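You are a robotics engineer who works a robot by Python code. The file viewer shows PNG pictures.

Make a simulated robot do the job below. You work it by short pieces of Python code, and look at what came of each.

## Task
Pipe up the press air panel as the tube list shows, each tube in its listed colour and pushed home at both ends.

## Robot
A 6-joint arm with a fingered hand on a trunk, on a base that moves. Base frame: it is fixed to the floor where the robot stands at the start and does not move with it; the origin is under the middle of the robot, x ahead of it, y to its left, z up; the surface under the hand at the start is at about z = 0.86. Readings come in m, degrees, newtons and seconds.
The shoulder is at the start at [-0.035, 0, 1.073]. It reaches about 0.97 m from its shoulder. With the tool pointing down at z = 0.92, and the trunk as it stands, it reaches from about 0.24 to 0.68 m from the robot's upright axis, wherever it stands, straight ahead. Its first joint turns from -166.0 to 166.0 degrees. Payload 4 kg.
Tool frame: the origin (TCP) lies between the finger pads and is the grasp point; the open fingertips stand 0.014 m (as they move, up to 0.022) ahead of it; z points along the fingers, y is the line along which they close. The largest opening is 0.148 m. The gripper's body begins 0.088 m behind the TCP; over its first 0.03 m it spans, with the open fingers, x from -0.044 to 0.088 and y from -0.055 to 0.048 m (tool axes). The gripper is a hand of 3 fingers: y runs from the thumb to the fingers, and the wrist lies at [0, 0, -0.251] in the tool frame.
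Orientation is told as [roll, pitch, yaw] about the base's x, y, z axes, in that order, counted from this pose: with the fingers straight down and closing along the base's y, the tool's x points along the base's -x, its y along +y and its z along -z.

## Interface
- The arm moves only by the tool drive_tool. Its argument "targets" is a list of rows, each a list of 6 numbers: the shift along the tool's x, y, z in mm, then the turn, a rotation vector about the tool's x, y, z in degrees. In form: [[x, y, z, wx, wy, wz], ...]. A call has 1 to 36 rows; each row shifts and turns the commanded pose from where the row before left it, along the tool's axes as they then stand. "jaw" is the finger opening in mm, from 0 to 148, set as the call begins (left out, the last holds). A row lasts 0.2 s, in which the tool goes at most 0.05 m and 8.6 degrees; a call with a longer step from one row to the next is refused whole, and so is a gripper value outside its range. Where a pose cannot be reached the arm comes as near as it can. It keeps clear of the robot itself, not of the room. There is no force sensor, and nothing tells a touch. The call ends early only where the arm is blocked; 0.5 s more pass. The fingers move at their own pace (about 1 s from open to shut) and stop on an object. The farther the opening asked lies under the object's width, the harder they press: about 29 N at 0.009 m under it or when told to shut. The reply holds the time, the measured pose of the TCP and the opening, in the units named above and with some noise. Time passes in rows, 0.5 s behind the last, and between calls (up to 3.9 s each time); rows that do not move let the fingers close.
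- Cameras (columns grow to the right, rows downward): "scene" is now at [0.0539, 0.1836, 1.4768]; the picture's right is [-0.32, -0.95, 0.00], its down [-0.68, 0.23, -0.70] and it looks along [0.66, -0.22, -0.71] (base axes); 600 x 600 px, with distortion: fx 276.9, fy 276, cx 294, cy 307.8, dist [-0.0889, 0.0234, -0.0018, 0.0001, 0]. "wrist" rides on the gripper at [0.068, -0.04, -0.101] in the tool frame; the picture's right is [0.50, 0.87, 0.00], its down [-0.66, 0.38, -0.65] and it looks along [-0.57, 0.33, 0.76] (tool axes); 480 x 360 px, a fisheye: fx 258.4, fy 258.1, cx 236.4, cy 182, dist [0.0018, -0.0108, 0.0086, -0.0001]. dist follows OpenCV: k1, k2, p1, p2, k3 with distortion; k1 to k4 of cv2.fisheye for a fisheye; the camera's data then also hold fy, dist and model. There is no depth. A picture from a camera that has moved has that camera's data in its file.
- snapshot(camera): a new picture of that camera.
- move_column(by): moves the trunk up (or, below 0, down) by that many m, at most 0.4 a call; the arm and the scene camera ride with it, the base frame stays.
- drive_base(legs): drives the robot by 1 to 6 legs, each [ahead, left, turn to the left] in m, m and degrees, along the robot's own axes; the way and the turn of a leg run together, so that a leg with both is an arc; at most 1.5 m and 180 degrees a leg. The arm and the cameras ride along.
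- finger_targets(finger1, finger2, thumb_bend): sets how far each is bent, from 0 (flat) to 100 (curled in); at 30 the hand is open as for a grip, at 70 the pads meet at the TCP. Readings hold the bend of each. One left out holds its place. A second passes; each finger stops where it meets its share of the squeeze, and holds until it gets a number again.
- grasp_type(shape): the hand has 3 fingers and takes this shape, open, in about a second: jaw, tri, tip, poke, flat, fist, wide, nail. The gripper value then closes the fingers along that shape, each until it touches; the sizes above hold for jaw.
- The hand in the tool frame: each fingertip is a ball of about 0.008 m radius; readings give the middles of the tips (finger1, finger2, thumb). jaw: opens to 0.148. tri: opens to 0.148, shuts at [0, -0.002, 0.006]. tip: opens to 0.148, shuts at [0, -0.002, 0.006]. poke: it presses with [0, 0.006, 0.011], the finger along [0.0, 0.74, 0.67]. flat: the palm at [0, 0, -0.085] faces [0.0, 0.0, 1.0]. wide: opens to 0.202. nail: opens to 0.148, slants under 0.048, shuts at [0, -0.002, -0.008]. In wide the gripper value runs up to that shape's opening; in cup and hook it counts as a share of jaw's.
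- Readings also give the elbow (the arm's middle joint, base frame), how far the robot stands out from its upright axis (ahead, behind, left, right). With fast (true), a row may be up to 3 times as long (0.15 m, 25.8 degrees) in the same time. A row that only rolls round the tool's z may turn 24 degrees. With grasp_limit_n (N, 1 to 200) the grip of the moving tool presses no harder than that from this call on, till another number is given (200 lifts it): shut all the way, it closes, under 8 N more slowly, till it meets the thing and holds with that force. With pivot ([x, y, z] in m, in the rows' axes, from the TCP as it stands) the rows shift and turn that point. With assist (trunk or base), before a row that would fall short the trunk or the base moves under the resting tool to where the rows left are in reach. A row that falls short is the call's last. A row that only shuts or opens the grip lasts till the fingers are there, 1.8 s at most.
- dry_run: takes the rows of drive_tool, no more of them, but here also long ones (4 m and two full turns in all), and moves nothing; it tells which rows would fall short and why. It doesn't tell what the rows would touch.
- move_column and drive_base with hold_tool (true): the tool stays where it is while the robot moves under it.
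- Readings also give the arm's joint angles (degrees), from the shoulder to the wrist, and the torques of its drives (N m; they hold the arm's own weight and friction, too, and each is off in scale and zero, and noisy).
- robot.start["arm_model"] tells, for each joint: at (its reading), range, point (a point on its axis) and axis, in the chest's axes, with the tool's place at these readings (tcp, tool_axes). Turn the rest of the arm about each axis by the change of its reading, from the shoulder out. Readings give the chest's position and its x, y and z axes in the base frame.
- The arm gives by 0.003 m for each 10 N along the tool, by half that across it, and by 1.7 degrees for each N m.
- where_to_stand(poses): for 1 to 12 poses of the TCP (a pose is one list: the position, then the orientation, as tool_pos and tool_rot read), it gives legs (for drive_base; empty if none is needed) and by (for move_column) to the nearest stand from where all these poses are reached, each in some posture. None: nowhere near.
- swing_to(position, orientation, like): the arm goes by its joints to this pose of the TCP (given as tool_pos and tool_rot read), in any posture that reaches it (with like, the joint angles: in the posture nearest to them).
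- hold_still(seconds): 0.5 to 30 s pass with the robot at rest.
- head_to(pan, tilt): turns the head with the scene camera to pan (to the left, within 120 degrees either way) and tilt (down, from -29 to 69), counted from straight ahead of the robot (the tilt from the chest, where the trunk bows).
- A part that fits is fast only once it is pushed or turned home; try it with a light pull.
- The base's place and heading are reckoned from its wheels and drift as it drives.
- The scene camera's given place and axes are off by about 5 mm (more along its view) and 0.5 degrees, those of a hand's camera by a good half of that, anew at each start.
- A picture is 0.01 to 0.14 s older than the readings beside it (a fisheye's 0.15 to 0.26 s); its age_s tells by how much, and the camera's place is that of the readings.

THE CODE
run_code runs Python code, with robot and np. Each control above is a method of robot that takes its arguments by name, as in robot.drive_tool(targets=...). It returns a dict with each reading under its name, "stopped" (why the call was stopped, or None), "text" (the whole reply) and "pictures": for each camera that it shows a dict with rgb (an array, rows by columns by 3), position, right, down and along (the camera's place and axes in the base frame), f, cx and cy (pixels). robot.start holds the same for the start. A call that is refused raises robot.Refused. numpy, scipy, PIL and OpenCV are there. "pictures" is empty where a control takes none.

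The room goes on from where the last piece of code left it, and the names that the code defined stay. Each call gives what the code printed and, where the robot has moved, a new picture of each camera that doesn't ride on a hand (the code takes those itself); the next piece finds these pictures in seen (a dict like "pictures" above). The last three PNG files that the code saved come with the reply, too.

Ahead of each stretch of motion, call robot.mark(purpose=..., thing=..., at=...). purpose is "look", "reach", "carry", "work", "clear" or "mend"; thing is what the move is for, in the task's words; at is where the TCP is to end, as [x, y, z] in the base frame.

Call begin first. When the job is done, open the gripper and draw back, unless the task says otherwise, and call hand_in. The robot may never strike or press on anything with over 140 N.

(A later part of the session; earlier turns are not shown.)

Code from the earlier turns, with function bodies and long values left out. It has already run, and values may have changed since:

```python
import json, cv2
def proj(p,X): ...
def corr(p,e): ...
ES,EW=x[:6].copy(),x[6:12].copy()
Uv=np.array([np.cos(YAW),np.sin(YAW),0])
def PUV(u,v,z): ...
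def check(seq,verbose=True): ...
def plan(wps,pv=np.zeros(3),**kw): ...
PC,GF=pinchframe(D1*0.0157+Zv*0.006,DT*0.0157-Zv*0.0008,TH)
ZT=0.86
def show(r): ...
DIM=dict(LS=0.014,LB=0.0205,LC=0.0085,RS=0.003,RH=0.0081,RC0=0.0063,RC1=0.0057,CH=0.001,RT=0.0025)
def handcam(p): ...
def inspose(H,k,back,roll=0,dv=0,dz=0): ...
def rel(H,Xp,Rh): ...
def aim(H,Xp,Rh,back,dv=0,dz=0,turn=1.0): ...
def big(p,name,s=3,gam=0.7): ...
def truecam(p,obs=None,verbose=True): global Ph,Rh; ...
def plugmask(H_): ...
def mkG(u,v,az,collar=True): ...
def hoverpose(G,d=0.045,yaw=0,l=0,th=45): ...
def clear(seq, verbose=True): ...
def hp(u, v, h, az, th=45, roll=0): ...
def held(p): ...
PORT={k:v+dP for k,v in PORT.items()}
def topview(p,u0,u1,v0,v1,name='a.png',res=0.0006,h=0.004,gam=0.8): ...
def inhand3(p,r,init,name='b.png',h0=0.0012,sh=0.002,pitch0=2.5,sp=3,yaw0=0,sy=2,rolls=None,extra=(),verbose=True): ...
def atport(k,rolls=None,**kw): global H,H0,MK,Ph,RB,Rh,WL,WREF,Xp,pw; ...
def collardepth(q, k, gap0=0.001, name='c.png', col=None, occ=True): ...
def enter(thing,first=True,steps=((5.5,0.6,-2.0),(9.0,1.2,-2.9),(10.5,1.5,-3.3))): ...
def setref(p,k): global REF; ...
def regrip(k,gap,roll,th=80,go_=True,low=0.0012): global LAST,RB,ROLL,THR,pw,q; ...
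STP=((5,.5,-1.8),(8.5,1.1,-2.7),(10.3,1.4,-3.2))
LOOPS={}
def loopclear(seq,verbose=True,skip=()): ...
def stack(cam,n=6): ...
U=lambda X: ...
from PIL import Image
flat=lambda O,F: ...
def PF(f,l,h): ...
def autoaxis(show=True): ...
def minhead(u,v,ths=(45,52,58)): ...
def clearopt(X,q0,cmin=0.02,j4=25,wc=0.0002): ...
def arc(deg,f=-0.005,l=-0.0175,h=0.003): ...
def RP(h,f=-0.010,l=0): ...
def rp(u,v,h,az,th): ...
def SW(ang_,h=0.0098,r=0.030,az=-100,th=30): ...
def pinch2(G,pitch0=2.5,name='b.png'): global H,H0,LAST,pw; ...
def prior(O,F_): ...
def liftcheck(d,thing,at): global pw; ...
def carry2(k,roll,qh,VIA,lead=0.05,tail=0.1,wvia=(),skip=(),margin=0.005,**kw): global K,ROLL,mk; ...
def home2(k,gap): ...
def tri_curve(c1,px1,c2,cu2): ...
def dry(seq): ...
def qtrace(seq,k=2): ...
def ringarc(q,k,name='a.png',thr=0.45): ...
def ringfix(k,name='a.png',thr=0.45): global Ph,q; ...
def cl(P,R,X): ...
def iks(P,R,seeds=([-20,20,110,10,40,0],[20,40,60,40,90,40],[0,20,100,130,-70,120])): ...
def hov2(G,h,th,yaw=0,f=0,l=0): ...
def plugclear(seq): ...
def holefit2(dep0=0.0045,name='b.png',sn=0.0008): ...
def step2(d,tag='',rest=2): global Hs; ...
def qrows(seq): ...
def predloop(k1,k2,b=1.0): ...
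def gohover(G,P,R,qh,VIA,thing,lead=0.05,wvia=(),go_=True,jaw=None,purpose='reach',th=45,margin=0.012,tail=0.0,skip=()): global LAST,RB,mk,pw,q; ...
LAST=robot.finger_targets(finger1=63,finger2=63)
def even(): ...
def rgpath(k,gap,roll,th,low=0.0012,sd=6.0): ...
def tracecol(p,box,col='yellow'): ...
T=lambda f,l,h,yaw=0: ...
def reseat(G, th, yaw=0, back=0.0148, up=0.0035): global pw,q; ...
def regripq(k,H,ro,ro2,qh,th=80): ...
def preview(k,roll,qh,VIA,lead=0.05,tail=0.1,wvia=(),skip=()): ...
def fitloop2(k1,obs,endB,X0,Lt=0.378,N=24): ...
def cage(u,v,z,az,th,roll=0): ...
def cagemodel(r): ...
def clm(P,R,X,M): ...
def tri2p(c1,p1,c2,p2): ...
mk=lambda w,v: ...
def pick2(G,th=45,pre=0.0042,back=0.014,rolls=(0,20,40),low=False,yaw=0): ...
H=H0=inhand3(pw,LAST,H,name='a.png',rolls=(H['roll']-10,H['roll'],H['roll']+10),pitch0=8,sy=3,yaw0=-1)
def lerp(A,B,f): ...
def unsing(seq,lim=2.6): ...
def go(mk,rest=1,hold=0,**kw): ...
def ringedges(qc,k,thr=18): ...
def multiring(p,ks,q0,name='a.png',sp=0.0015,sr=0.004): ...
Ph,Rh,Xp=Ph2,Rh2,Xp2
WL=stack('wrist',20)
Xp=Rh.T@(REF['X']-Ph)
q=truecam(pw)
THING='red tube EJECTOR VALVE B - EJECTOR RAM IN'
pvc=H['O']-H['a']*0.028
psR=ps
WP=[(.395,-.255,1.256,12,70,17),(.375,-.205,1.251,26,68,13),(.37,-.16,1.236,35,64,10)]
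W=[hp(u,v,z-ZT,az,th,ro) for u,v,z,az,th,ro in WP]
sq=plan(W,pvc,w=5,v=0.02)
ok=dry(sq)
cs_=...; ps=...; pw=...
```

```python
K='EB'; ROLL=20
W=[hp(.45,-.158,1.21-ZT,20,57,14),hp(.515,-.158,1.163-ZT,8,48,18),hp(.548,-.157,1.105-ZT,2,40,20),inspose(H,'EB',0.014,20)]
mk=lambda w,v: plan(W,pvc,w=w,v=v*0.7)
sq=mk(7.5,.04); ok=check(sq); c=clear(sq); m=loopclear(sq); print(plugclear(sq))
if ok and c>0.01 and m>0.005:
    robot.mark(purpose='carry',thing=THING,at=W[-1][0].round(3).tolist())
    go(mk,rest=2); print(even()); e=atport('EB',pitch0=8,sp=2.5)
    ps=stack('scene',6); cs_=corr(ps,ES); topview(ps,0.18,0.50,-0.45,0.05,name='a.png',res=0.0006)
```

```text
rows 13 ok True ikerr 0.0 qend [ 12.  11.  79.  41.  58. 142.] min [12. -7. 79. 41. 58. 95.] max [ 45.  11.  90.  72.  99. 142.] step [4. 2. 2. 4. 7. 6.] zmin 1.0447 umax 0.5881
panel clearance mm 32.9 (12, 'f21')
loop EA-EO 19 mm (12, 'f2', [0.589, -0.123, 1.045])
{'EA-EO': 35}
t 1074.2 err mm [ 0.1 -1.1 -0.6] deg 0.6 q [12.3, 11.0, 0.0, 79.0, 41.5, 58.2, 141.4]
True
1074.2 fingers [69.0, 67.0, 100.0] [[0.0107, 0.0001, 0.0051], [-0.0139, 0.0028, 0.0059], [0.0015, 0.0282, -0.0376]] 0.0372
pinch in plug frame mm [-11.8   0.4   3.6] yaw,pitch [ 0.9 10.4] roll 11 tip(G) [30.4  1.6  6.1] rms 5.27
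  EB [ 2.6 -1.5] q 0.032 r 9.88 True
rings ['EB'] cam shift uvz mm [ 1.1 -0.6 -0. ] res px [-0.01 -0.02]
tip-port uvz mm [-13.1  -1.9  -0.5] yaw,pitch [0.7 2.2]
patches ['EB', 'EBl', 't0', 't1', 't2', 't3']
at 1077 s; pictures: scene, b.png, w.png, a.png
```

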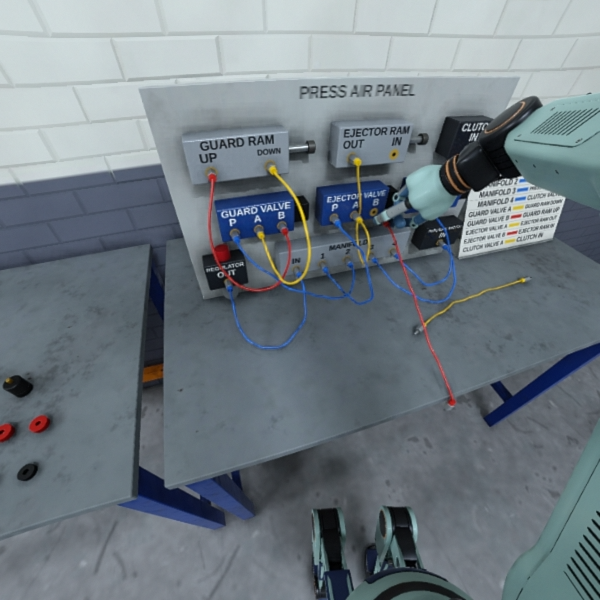

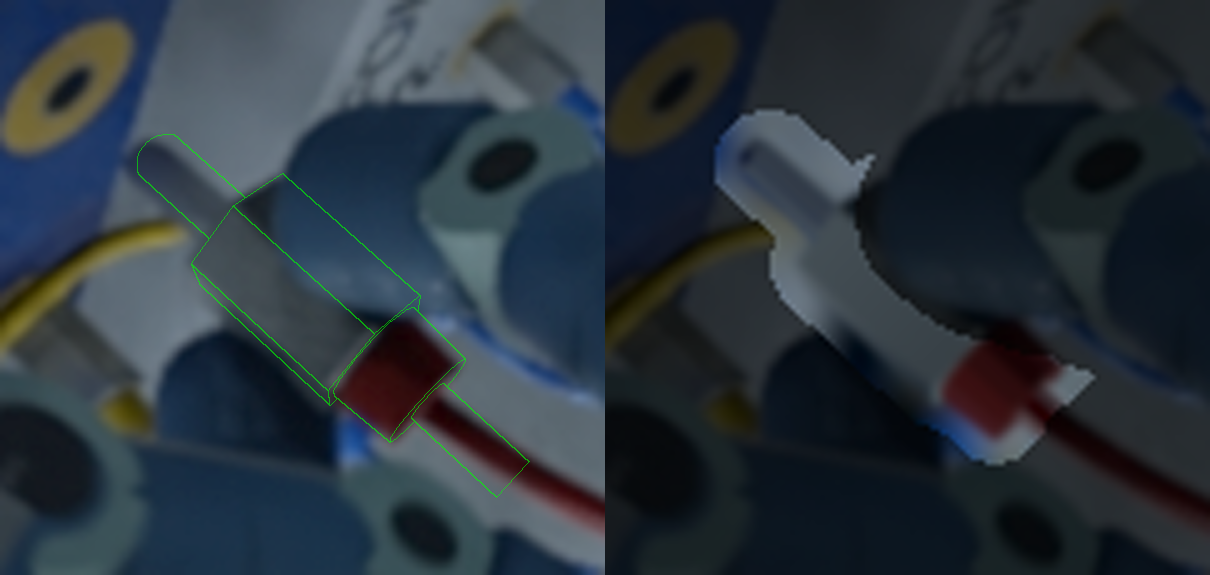

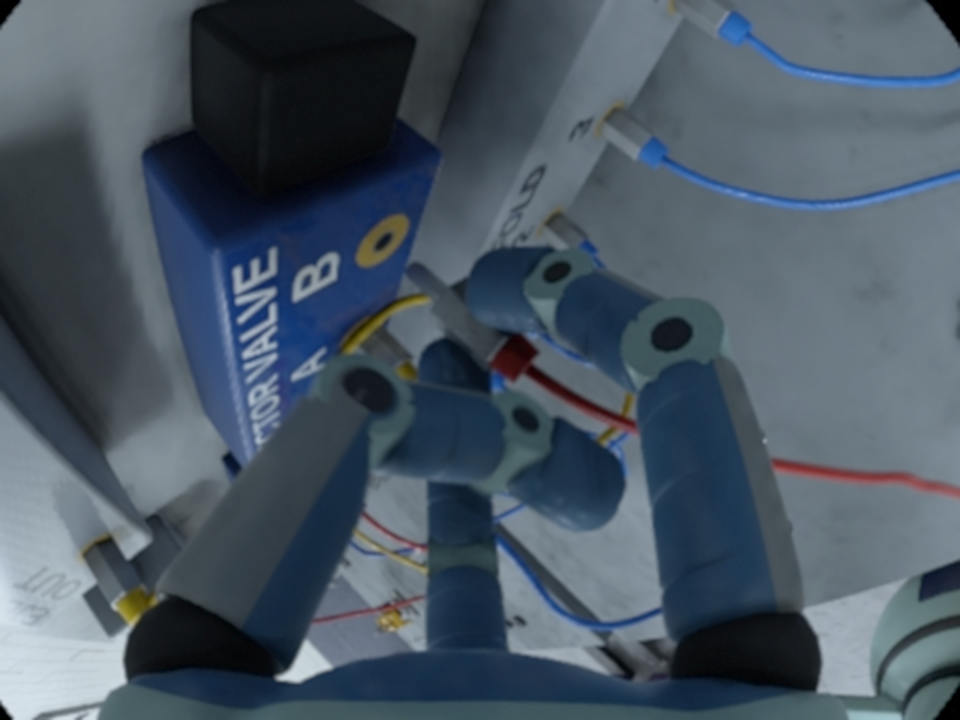

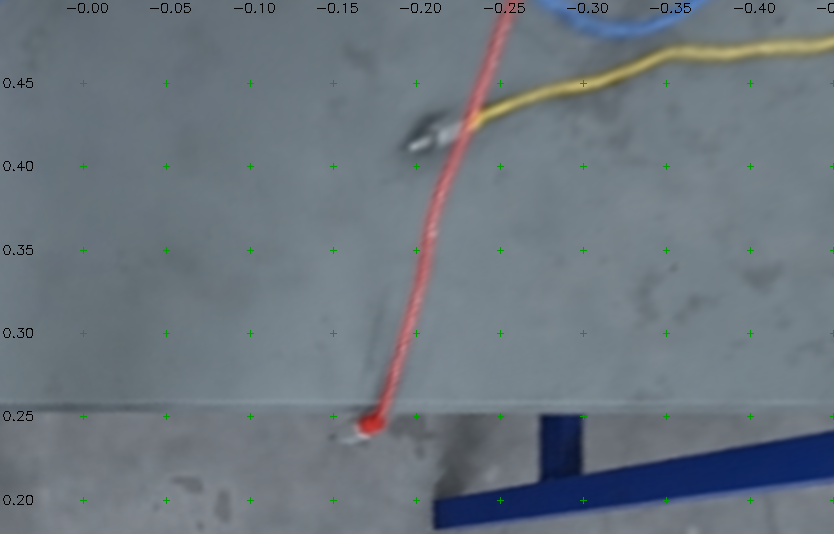

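```python
Image.fromarray(cv2.resize(psR['rgb'][190:320,370:480],None,fx=7,fy=7,interpolation=cv2.INTER_CUBIC)).save('a.png')
sc=None
def redtube(c,sag=0.03):
    A=PORT['EB']-Uv*0.028; t=np.linspace(0,1,60)[:,None]; X=A+(c-A)*t; X[:,2]-=sag*np.sin(np.pi*t[:,0])*(t[:,0]-0.3)/0.4; X[:,2]=np.maximum(X[:,2],ZT+.003); return X
XO=np.concatenate([v for k,v in LOOPS.items() if k!='M4-CP'])
for u,v in ((.31,-.20),(.31,-.26),(.32,-.32)):
    for az in (110,125,140,155,170,-170,-155,-140,-125,-110):
        G_=mkG(u,v,az); X=redtube(PUV(u,v,ZT+.007))[:-3]; o=[]
        for th in (39,32):
            P,R=hoverpose(G_,0,th=th); r_=iks(P,R); o.append((r_[0] if r_ else None,cl(P,R,X),cl(P,R,XO)[0]))
        print(u,v,az,o)
```

```text
0.31 -0.2 110 [([26, 21, 97, 21, 89, 18], (-4, 'f1'), 111), ([25, 16, 101, 19, 82, 20], (-2, 'f1'), 99)]
0.31 -0.2 125 [([22, 22, 93, 14, 92, 10], (-1, 'f1'), 94), ([21, 17, 98, 13, 84, 11], (2, 'f1'), 87)]
0.31 -0.2 140 [([18, 23, 92, 6, 93, 2], (5, 'f1'), 84), ([18, 18, 97, 6, 86, 2], (9, 'f1'), 83)]
0.31 -0.2 155 [([14, 23, 92, -1, 93, -6], (13, 'f1'), 82), ([14, 18, 97, -1, 85, -7], (14, 'f1'), 88)]
0.31 -0.2 170 [([10, 22, 93, -9, 91, -14], (12, 'thumb'), 89), ([11, 17, 98, -7, 84, -15], (17, 'thumb'), 101)]
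0.31 -0.2 -170 [([5, 19, 98, -18, 86, -25], (10, 'thumb'), 67), ([7, 15, 102, -16, 79, -27], (16, 'thumb'), 83)]
0.31 -0.2 -155 [([1, 16, 103, -26, 81, -32], (12, 'thumb'), 38), ([4, 12, 106, -22, 75, -35], (17, 'thumb'), 63)]
0.31 -0.2 -140 [([-2, 13, 108, -33, 74, -38], (14, 'f2'), 22), ([1, 9, 111, -29, 69, -43], (15, 'f2'), 53)]
0.31 -0.2 -125 [([-4, 9, 115, -40, 67, -44], (6, 'f2'), 28), ([0, 6, 116, -35, 62, -50], (10, 'f2'), 57)]
0.31 -0.2 -110 [([-5, 5, 122, -48, 59, -50], (0, 'f2'), 51), ([-1, 2, 121, -41, 55, -58], (3, 'f2'), 72)]
0.31 -0.26 110 [([31, 27, 87, 19, 94, 16], (-5, 'f1'), 103), ([30, 22, 92, 18, 86, 16], (-4, 'f1'), 105)]
0.31 -0.26 125 [([27, 28, 84, 12, 96, 7], (-2, 'f1'), 102), ([27, 23, 89, 11, 89, 7], (0, 'f1'), 106)]
0.31 -0.26 140 [([23, 28, 83, 4, 97, -2], (1, 'f1'), 103), ([23, 23, 88, 4, 89, -2], (4, 'f1'), 109)]
0.31 -0.26 155 [([19, 27, 83, -4, 96, -11], (8, 'f1'), 100), ([20, 23, 89, -3, 88, -12], (11, 'f1'), 114)]
0.31 -0.26 170 [([16, 26, 86, -11, 93, -20], (14, 'f1'), 96), ([17, 21, 91, -9, 85, -21], (15, 'f1'), 111)]
0.31 -0.26 -170 [([11, 22, 92, -21, 86, -31], (11, 'thumb'), 97), ([13, 18, 96, -18, 80, -33], (16, 'thumb'), 112)]
0.31 -0.26 -155 [([8, 19, 98, -28, 80, -38], (11, 'thumb'), 94), ([11, 16, 101, -24, 74, -42], (16, 'thumb'), 112)]
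0.31 -0.26 -140 [([6, 15, 104, -35, 72, -45], (13, 'thumb'), 70), ([9, 12, 106, -30, 67, -50], (18, 'thumb'), 98)]
0.31 -0.26 -125 [([4, 11, 111, -42, 64, -51], (13, 'f2'), 61), ([8, 9, 112, -35, 59, -58], (14, 'f2'), 92)]
0.31 -0.26 -110 [([3, 7, 119, -49, 55, -56], (5, 'f2'), 70), ([7, 5, 117, -41, 51, -66], (9, 'f2'), 99)]
0.32 -0.32 110 [([34, 35, 73, 18, 101, 15], (-7, 'f1'), 102), ([33, 30, 79, 16, 93, 15], (-6, 'f1'), 103)]
0.32 -0.32 125 [([31, 36, 70, 10, 103, 5], (-5, 'f1'), 98), ([30, 30, 76, 10, 95, 5], (-3, 'f1'), 100)]
0.32 -0.32 140 [([27, 36, 69, 2, 103, -6], (-2, 'f1'), 97), ([27, 30, 76, 3, 95, -6], (1, 'f1'), 101)]
0.32 -0.32 155 [([24, 35, 70, -6, 101, -16], (3, 'f1'), 98), ([24, 30, 77, -4, 93, -16], (6, 'f1'), 104)]
0.32 -0.32 170 [([20, 32, 74, -13, 97, -26], (10, 'f1'), 96), ([22, 28, 80, -11, 89, -26], (13, 'f1'), 110)]
0.32 -0.32 -170 [([16, 28, 82, -22, 88, -37], (14, 'thumb'), 93), ([18, 24, 86, -19, 82, -39], (18, 'f1'), 108)]
0.32 -0.32 -155 [([14, 24, 89, -29, 80, -44], (11, 'thumb'), 94), ([16, 21, 92, -24, 75, -48], (17, 'thumb'), 109)]
0.32 -0.32 -140 [([12, 20, 97, -35, 72, -51], (12, 'thumb'), 99), ([15, 17, 98, -30, 67, -56], (17, 'thumb'), 108)]
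0.32 -0.32 -125 [([11, 15, 105, -42, 62, -57], (14, 'thumb'), 98), ([14, 13, 104, -35, 58, -65], (17, 'f2'), 103)]
0.32 -0.32 -110 [([11, 11, 112, -49, 52, -63], (11, 'f2'), 97), ([14, 10, 110, -39, 49, -74], (13, 'f2'), 100)]
at 1077 s; pictures: a.png
```

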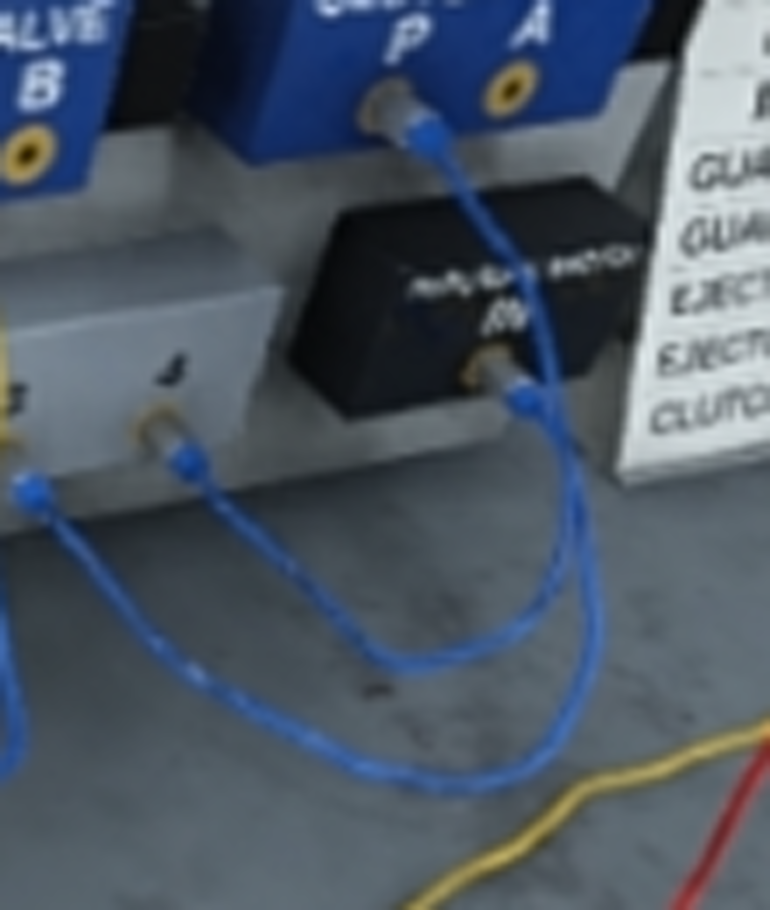

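```python
pvc=H['O']-H['a']*0.028
WP=[(.535,-.172,1.108,0,48,20),(.512,-.215,1.158,0,61,20),(.528,-.26,1.186,0,66,20)]
W=[hp(u,v,z-ZT,az,th,ro) for u,v,z,az,th,ro in WP]
mk=lambda w,v: plan(W,pvc,w=w*0.8,v=v*0.55)
sq=mk(7.5,.04); ok=check(sq); c=clear(sq); m=loopclear(sq)
if ok and c>0.01 and m>0.005:
    robot.mark(purpose='mend',thing=THING,at=W[-1][0].round(3).tolist())
    go(mk,rest=2); show(LAST)
    pw=stack('wrist',4); big(pw,'w.png',2); print(held(pw)[1:])
    ps=stack('scene',6); cs_=corr(ps,ES); topview(ps,0.18,0.50,-0.45,0.05,name='a.png',res=0.0006)
```

```text
rows 11 ok True ikerr 0.0 qend [ 31.   2.  88.  76.  56. 115.] min [ 12.  -3.  79.  42.  53. 115.] max [ 31.  11.  95.  76.  58. 141.] step [3. 3. 4. 5. 2. 4.] zmin 1.0484 umax 0.5838
panel clearance mm 37.3 (0, 'f21')
loop EA-EO 24 mm (0, 'f2', [0.589, -0.123, 1.045])
t 1079.6 err mm [-0.4  1.4  1.4] deg 0.67 q [30.3, 1.4, 0.0, 87.6, 74.8, 54.8, 116.0]
1079.6 fingers [69.0, 67.0, 100.0] [[0.0107, 0.0001, 0.0051], [-0.0139, 0.0028, 0.0059], [0.0015, 0.0282, -0.0376]] 0.0372
(array([[ 0.0014,  0.1091],
       [ 0.0014, -0.0044]]), 0.9278030869365372)
at 1081 s; pictures: scene, w.png, a.png
```

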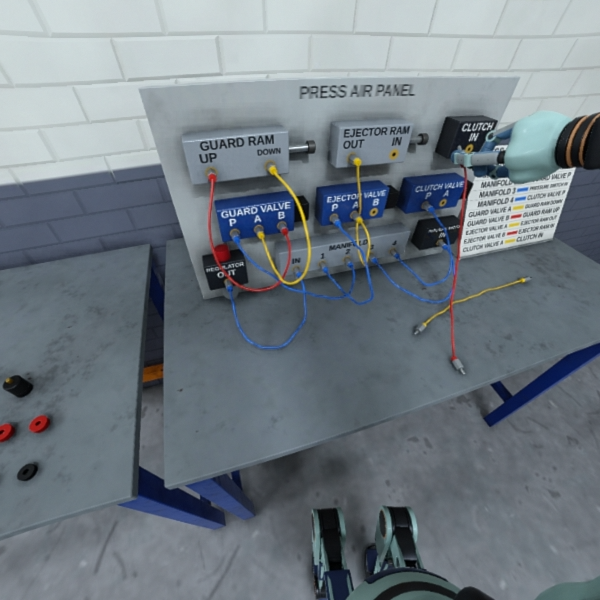

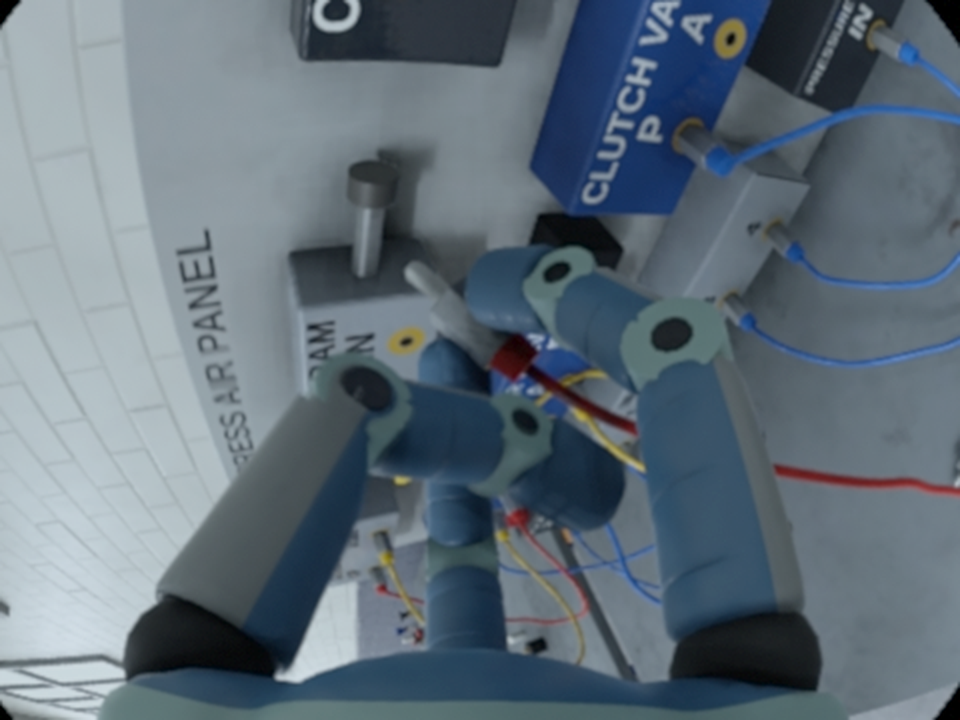

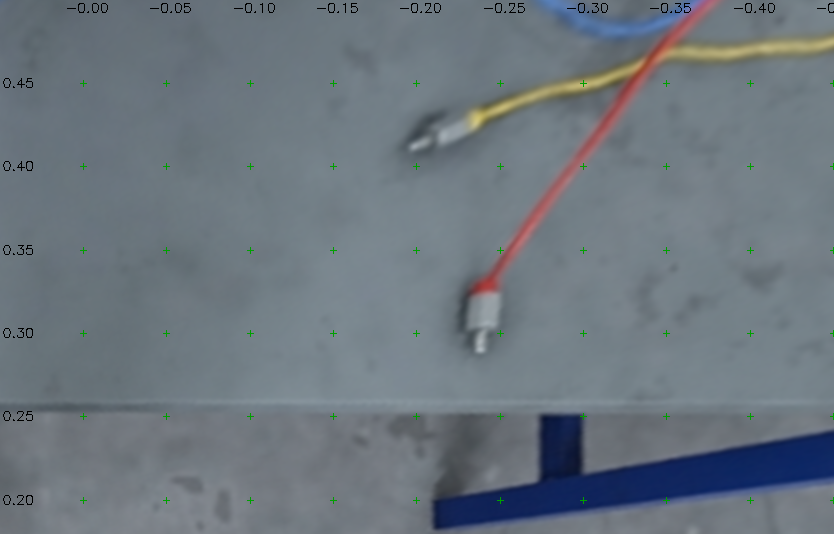

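```python
pR2=pw; qR2=truecam(pw)
W=[hp(.545,-.205,1.135-ZT,0,52,20),hp(.558,-.165,1.083-ZT,0,40,20),inspose(H,'EB',0.013,20)]
mk=lambda w,v: plan(W,pvc,w=w*0.8,v=v*0.55)
sq=mk(7.5,.04); ok=check(sq); c=clear(sq); m=loopclear(sq); print(plugclear(sq))
if ok and c>0.01 and m>0.005:
    robot.mark(purpose='carry',thing=THING,at=W[-1][0].round(3).tolist())
    go(mk,rest=2); print(even()); e=atport('EB',pitch0=9,sp=2.5)
    ps=stack('scene',6); cs_=corr(ps,ES); topview(ps,0.18,0.50,-0.45,0.05,name='a.png',res=0.0006)
```

```text
rings ['CA', 'EI'] true-read uvz mm [ 0.7 -2.2 -1.3] deg 0.21
rows 10 ok True ikerr 0.0 qend [ 12.  12.  77.  39.  60. 145.] min [ 12.   1.  77.  39.  55. 116.] max [ 30.  12.  88.  75.  60. 145.] step [2. 2. 3. 5. 2. 4.] zmin 1.0462 umax 0.5902
panel clearance mm 30.9 (9, 'f21')
loop EA-EO 20 mm (9, 'f2', [0.589, -0.123, 1.045])
{'EA-EO': 35}
t 1083.4 err mm [-0.  -0.  -0.1] deg 0.36 q [11.9, 12.0, 0.0, 76.4, 38.9, 60.4, 144.9]
True
1083.4 fingers [69.0, 67.0, 100.0] [[0.0107, 0.0001, 0.0051], [-0.0139, 0.0028, 0.0059], [0.0015, 0.0282, -0.0376]] 0.0372
pinch in plug frame mm [-11.8   0.4   3.6] yaw,pitch [ 0.9 10.4] roll 11 tip(G) [30.4  1.6  6.1] rms 5.44
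  EB [ 3.2 -2.3] q 0.035 r 9.85 True
rings ['EB'] cam shift uvz mm [ 1.4 -0.6  0.2] res px [-0.02 -0.02]
tip-port uvz mm [-12.6  -2.4  -0.4] yaw,pitch [0.1 0.1]
patches ['EB', 'EBl', 't0', 't1', 't2']
at 1085 s; pictures: scene, b.png, w.png, a.png
```

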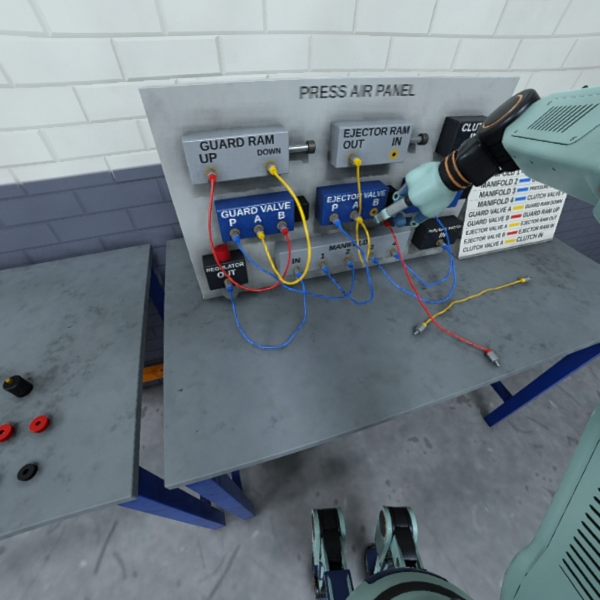

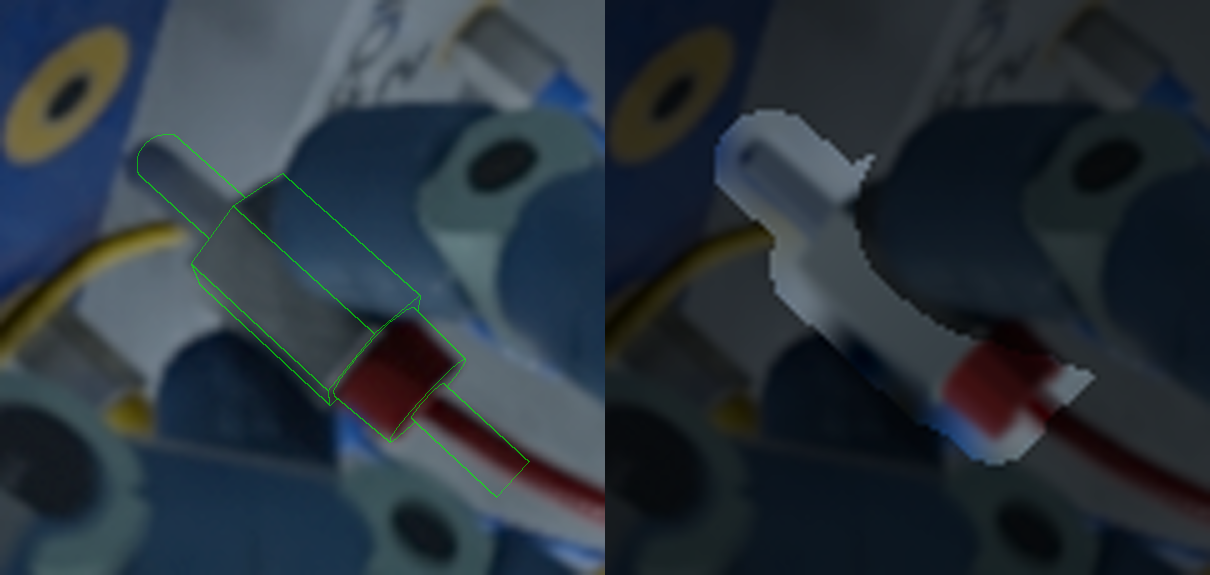

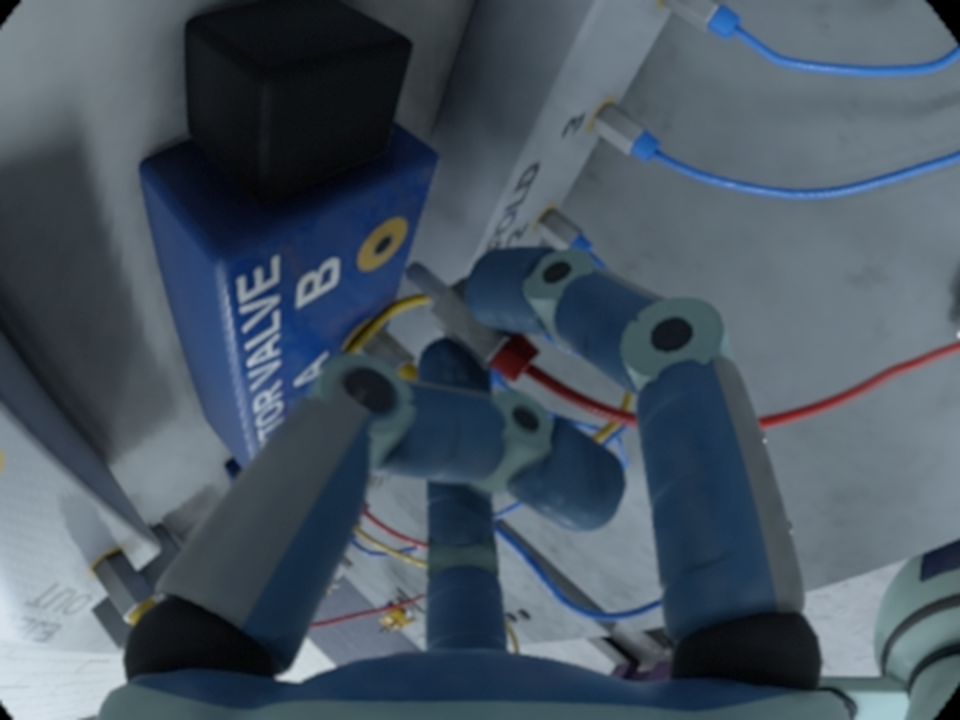

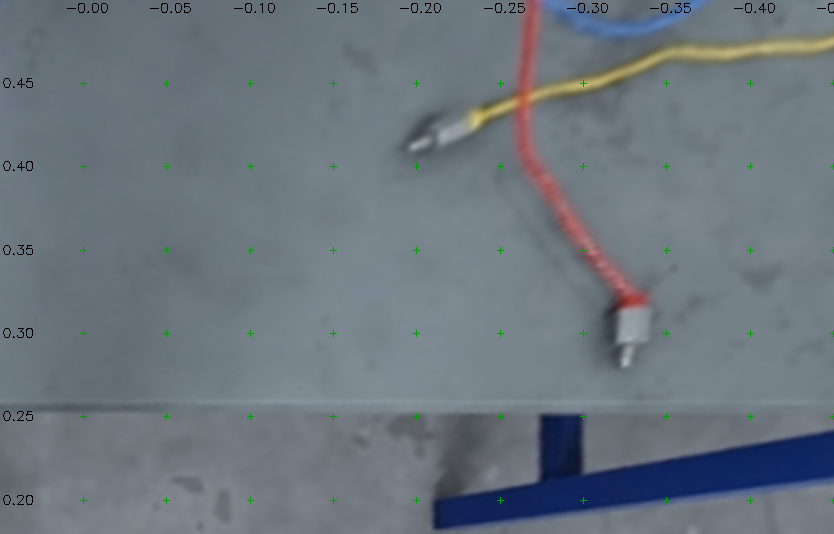

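```python
hq=handcam(WL); ims=[]
for p_ in (pR2,WL):
    c=proj(hq,H['O']-H['a']*0.006)[0].round().astype(int); I=p_['rgb'][c[1]-40:c[1]+40,c[0]-40:c[0]+40].astype(float); I=(255*np.clip(I/np.percentile(I,99),0,1)**0.7).astype(np.uint8); J=cv2.resize(I,None,fx=10,fy=10,interpolation=cv2.INTER_CUBIC)
    for s_ in (0.0141,0.007,0,-0.0196,-0.0272):
        u_=((proj(hq,H['O']+H['a']*s_)[0]-c+40+.5)*10).astype(int); cv2.circle(J,tuple(int(z) for z in u_),3,(0,255,0),-1)
    ims.append(J)
Image.fromarray(np.concatenate(ims,1)).save('a.png'); print(c)
```

```text
[234 156]
at 1085 s; pictures: a.png
```

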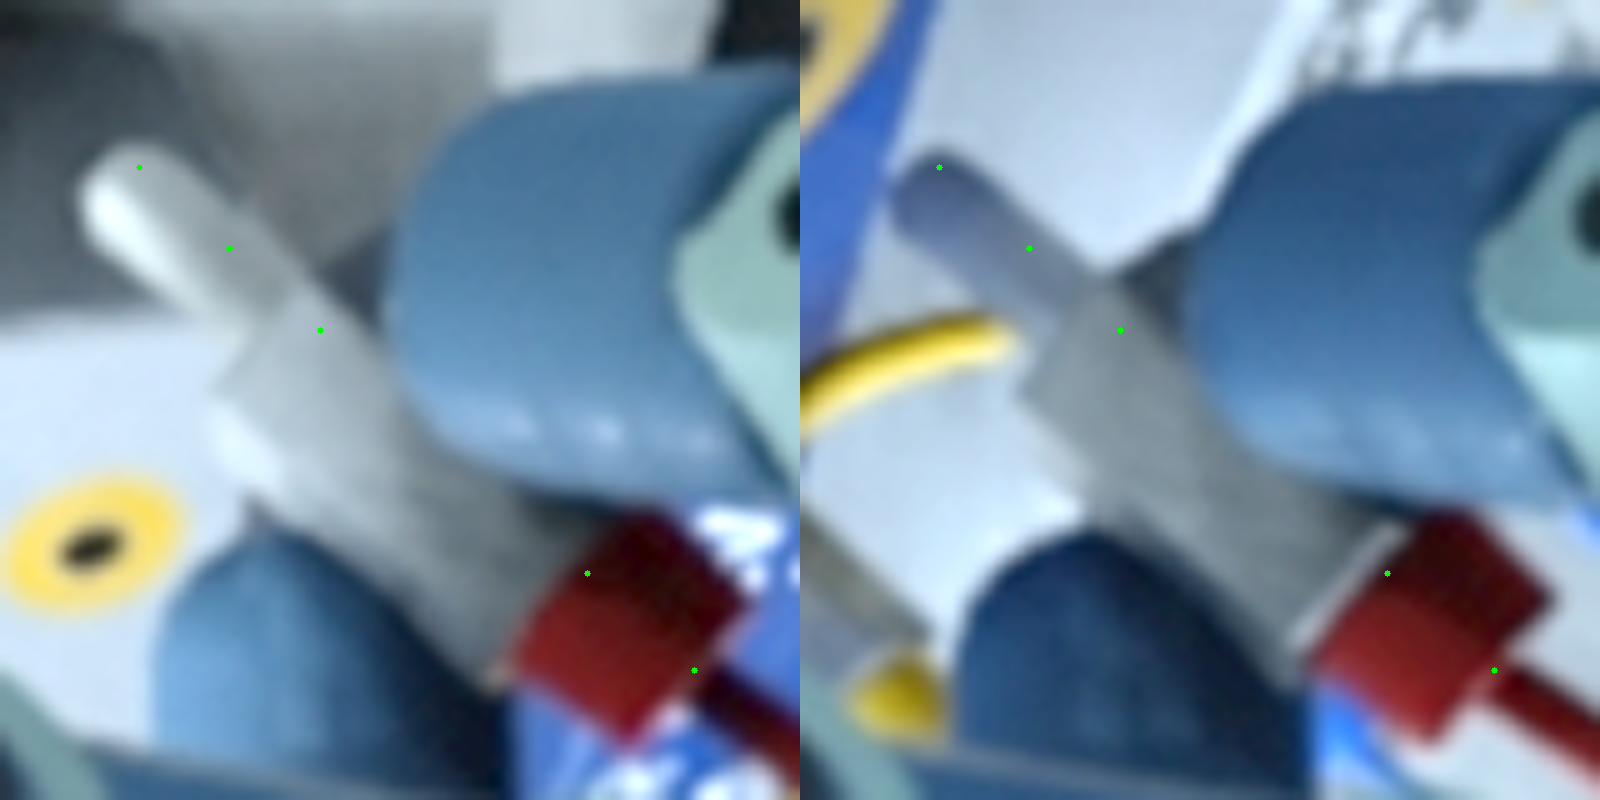

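```python
ry=H['O']-hq['position']; ry/=np.linalg.norm(ry); nn=np.cross(ry,H['a']); nn/=np.linalg.norm(nn)
if (proj(hq,H['O']+nn*1e-3)[0]-proj(hq,H['O'])[0])[1]<0: nn=-nn
res_=[]
for tag,p_ in (('lift',pR2),('port',WL)):
    fs=[]
    for d,da in ((0.0008,0),(0.0012,0.02),(0.0005,0.03)):
        for ro in (5,20,35):
            a_=H['a']+nn*da; a_/=np.linalg.norm(a_)
            f=inhand3(p_,LAST,dict(O=H['O']+nn*d+a_*0.0003,a=a_,roll=ro),name=None,pitch0=9,sp=2.5,verbose=False); fs.append(f)
    fs.sort(key=lambda f:f['rms'])
    for f in fs[:4]:
        g=GF.T@f['a']; print(tag,round(f['rms'],2),'tip(G)',(GF.T@(f['tip']-PC)*1000).round(1),np.degrees([np.arctan2(g[1],g[0]),np.arcsin(g[2])]).round(1),round(f['roll']%60),proj(hq,f['tip'])[0].round(1))
    f=inhand3(p_,LAST,fs[0],name='a.png' if tag=='lift' else 'b.png',pitch0=9,sp=2.5); res_.append(f); rel(f,Xp,Rh)
```

```text
lift 6.66 tip(G) [29.9  2.3  7.6] [ 2.5 12.4] 19 [205.6 134. ]
lift 6.69 tip(G) [29.9  2.2  7.8] [ 1.8 12.7] 18 [205.4 133.8]
lift 6.71 tip(G) [29.9  2.   7.8] [ 1.8 12.2] 17 [205.5 133.6]
lift 6.77 tip(G) [29.7  1.6  8.2] [ 0.3 14.9] 7 [205.6 133.3]
pinch in plug frame mm [-11.5   0.4   3. ] yaw,pitch [ 2.5 12.4] roll 19 tip(G) [29.9  2.3  7.6] rms 6.67
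tip-port uvz mm [-12.8  -2.2   1.3] yaw,pitch [1.  2.5]
port 5.45 tip(G) [30.6  1.8  6.4] [ 1.3 11.4] 10 [206.7 132.4]
port 5.48 tip(G) [30.7  1.7  6.4] [ 0.9 11.6] 10 [206.8 132.1]
port 5.49 tip(G) [30.6  2.   6.3] [ 1.7 10.9] 7 [206.7 132.6]
port 5.49 tip(G) [30.5  1.6  6.6] [ 1.  11.2] 9 [206.8 132.2]
pinch in plug frame mm [-12.    0.4   3.8] yaw,pitch [ 1.3 11.4] roll 10 tip(G) [30.6  1.8  6.4] rms 5.45
tip-port uvz mm [-12.3  -2.3  -0.1] yaw,pitch [0.2 1.1]
at 1085 s; pictures: a.png, b.png
```

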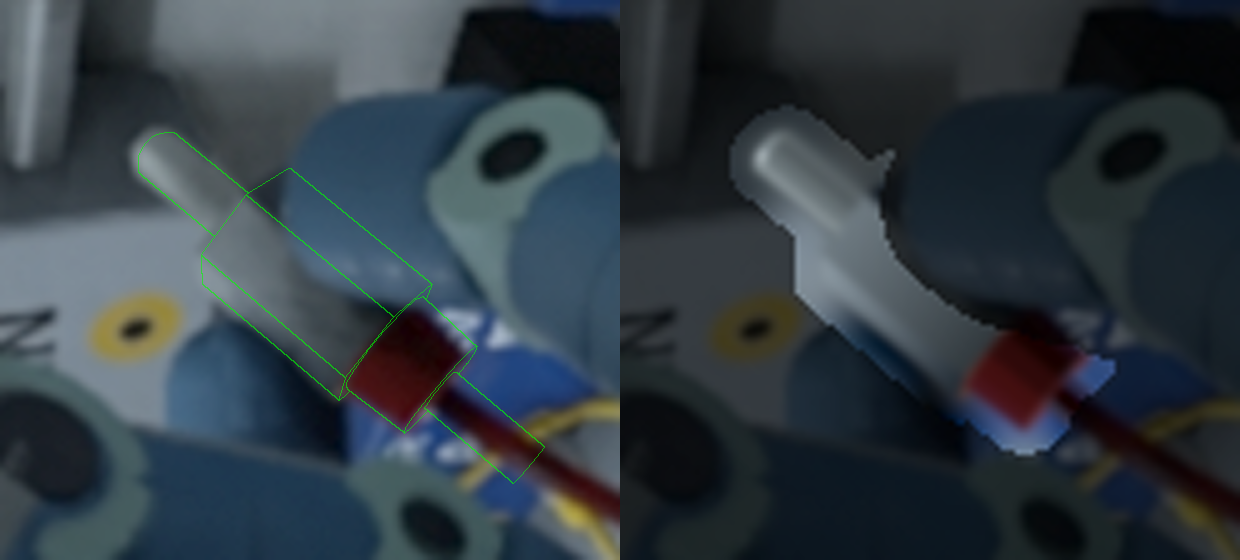

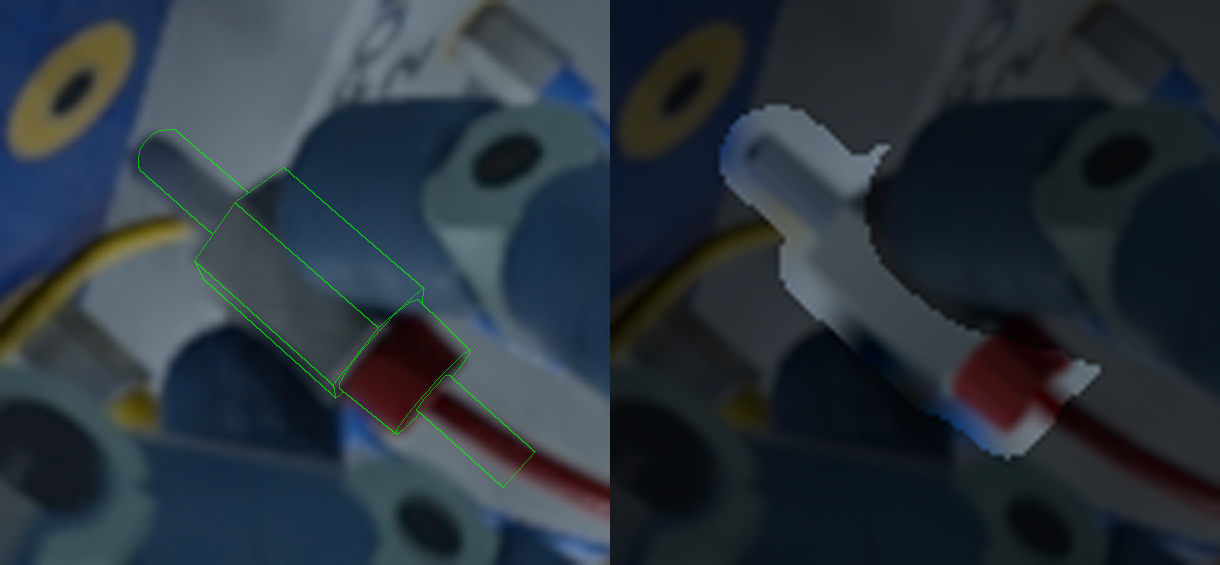

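```python
H=dict(res_[0]); H['O']=H['O']+H['a']*0.0003; H['tip']=H['O']+H['a']*DIM['LS']; H0=H; MK=plugmask(H0); setref(WL,'EB'); rel(H,Xp,Rh)
print('clear at depth',clear([aim(H,Xp,Rh,-0.009)]))
dep=enter(THING,steps=STP); print(dep)
```

```text
patches ['EB', 'EBl', 't0', 't1', 't2']
tip-port uvz mm [-12.5  -2.2   1.3] yaw,pitch [1.  2.5]
panel clearance mm 7.5 (0, 'f21')
clear at depth 0.007459863260817046
t 1086.0 err mm [ 2.   0.1 -0.2] deg 0.23 q [10.0, 14.7, 0.0, 71.1, 34.9, 62.1, 151.0]
mouth hand [2.5 0.3 0.5] collar shift fwd,side [-0.1  0.4] cc 0.978 depth 2.3 F [0.6 0.9 0.8]
t 1087.7 err mm [-1.6 -1.8  0.5] deg 0.25 q [10.0, 15.0, 0.0, 70.6, 34.9, 62.2, 151.1]
5 hand [4.2 0.  0.7] collar shift fwd,side [-0.5 -0.1] cc 0.985 depth 3.7 F [1.4 0.3 0.4]
t 1088.8 err mm [-1.8  1.8 -0.3] deg 0.25 q [9.8, 15.7, 0.0, 69.4, 34.6, 62.5, 151.6]
8.5 hand [ 8.3 -0.3  0.5] collar shift fwd,side [-1. -1.] cc 0.973 depth 7.2 F [2.4 0.4 0.4]
7.227776571352433
at 1089 s; pictures: scene, a.png
```

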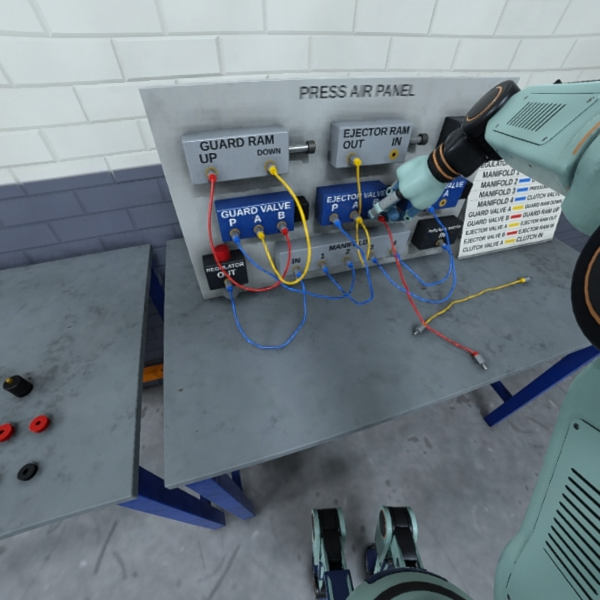

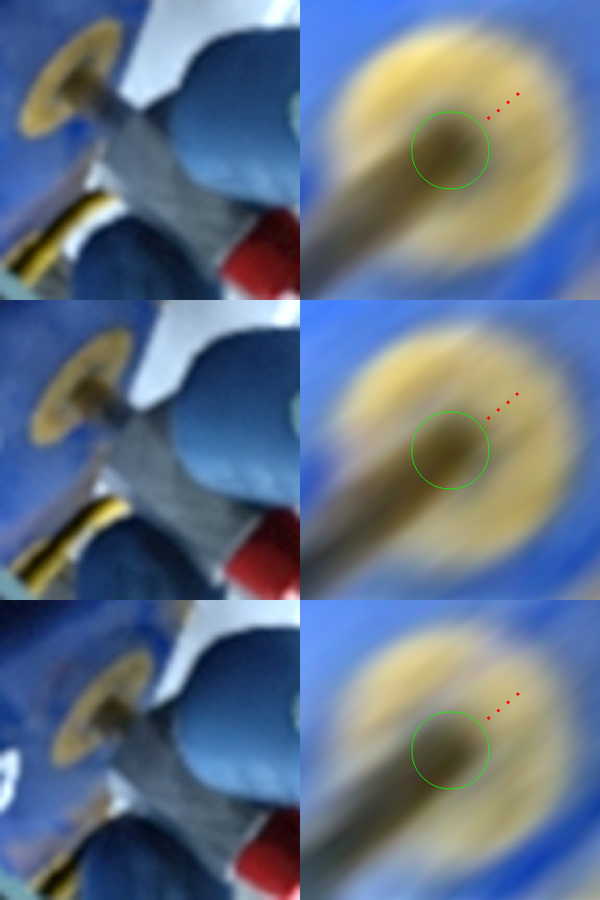

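```python
gap=0.0141-dep/1000
sq=rgpath('EB',gap,26,77); print(loopclear(sq),clear(sq))
regrip('EB',gap,26,th=77); show(LAST); ringfix('EB'); f=collardepth(q,'EB',gap0=gap,name='b.png'); big(pw,'w.png',2)
```

```text
loop EP-M1 33 mm (8, 'f2', [0.533, -0.064, 1.06])
loop EA-EO 10 mm (8, 'f2', [0.589, -0.123, 1.045])
panel clearance mm 25.5 (0, 'f21')
0.009781009399616432 0.02552589150122575
t 1092.9 err mm [ 0.  -0.7  0.2] deg 0.58 q [12.1, 2.9, 0.0, 116.4, 124.3, 43.6, 68.0]
rings ['EI'] true-read uvz mm [-1.  -2.2 -1.6] deg 0.26
P3 [-39.1  -0.1  -2.3]
1092.9 jaw [62.0, 62.0, 62.0] [[0.0204, 0.0128, 0.0063], [-0.0198, 0.0104, 0.0057], [-0.0005, -0.0233, 0.0057]] 0.0295
26 ring centre v,z mm [-0.4  -0.51] rms 0.11
P3 [-39.1   0.3  -1.8]
EB gap mm 7.2 off [-0.  -0.3] rms 6.8
at 1093 s; pictures: scene, a.png, b.png, w.png
```

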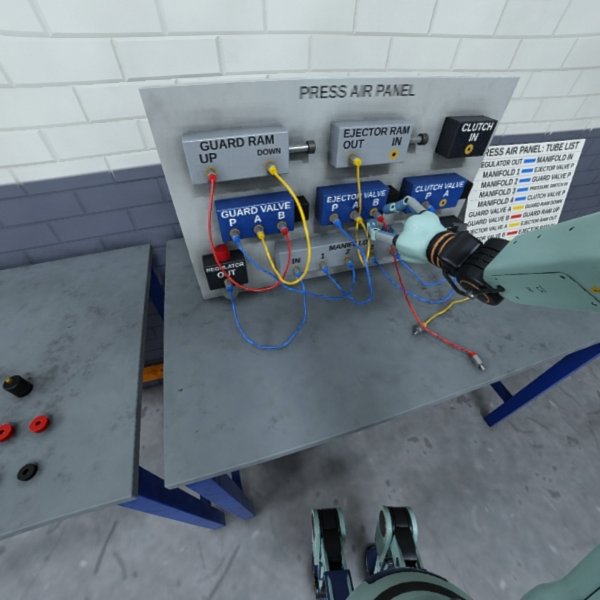

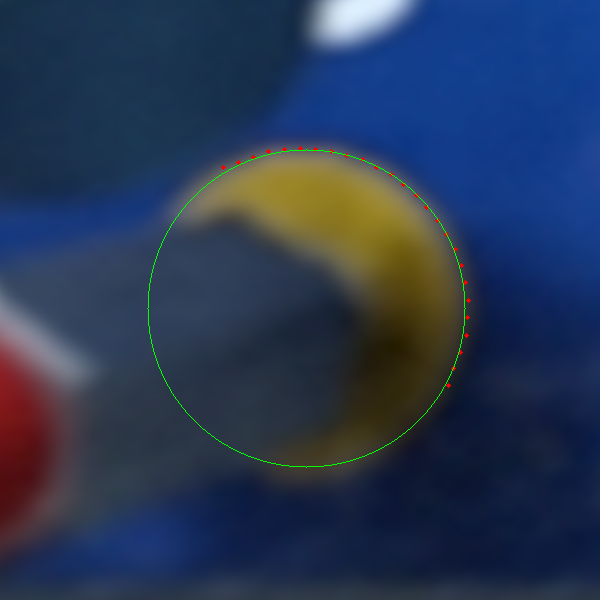

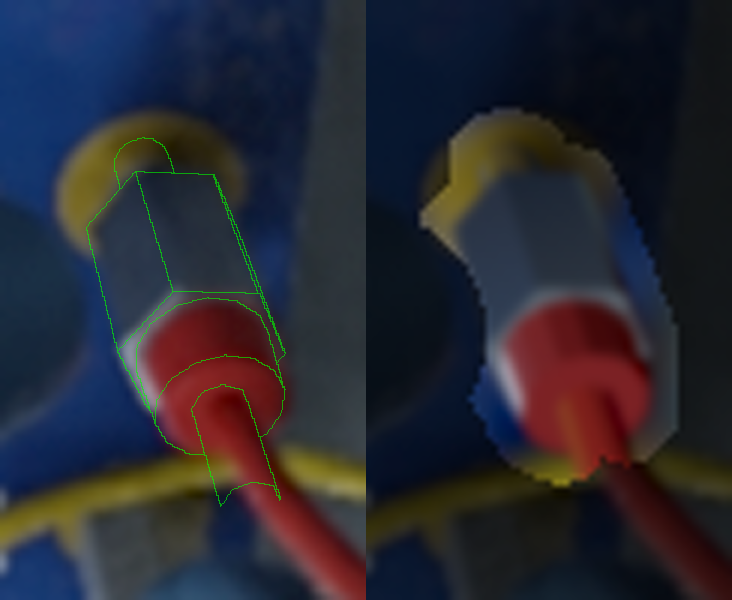

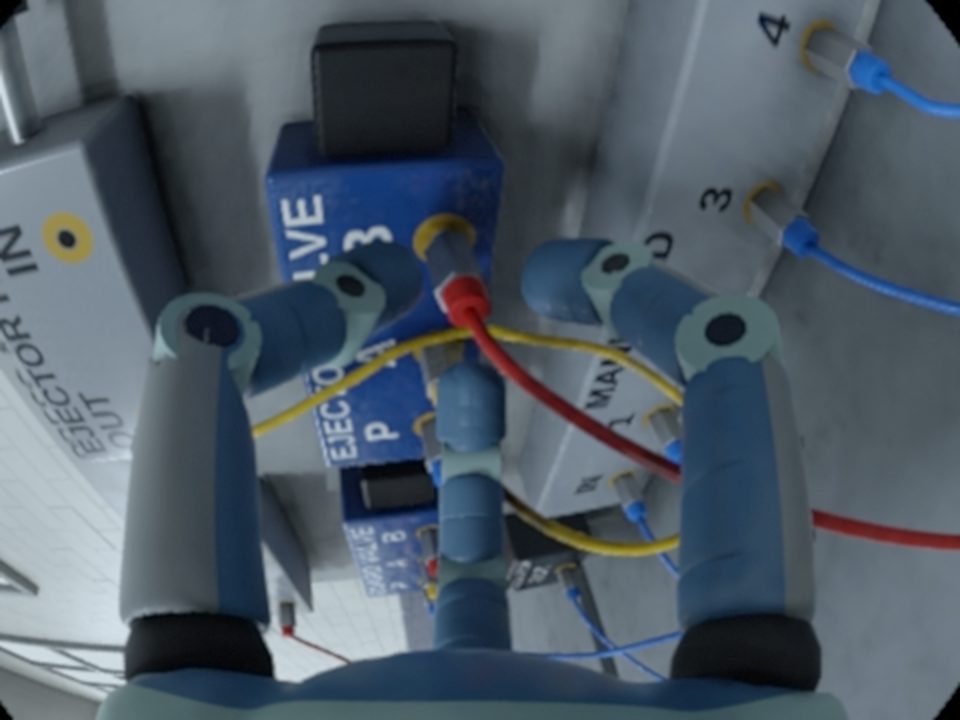

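```python
f=home2('EB',0.0070); print(f); f=collardepth(q,'EB',gap0=.001,name='a.png')
```

```text
trim [2.3 0.2 0.8]
1094.2 jaw [67.0, 69.0, 68.0] [[0.0104, 0.0067, 0.0066], [-0.0097, 0.0046, 0.006], [-0.0002, -0.01, 0.0051]] 0.0061
F [ 3.2 -0.2 -0.3] P3 [-38.8   0.1  -1.2] tips u [-39.8 -39.9 -37.3]
1096.7 jaw [69.0, 71.0, 71.0] [[0.0089, 0.0058, 0.0049], [-0.0055, 0.0033, 0.0041], [-0.0002, -0.0041, 0.0034]] 0.0047
F [27.9 -2.2 -0.9] P3 [-31.7  -0.1   2.5] tips u [-34.1 -34.3 -33.2]
[27.9 -2.2 -0.9]
EB gap mm -0.3 off [-0.1  0. ] rms 4.7
at 1097 s; pictures: scene, b.png, c.png, a.png
```

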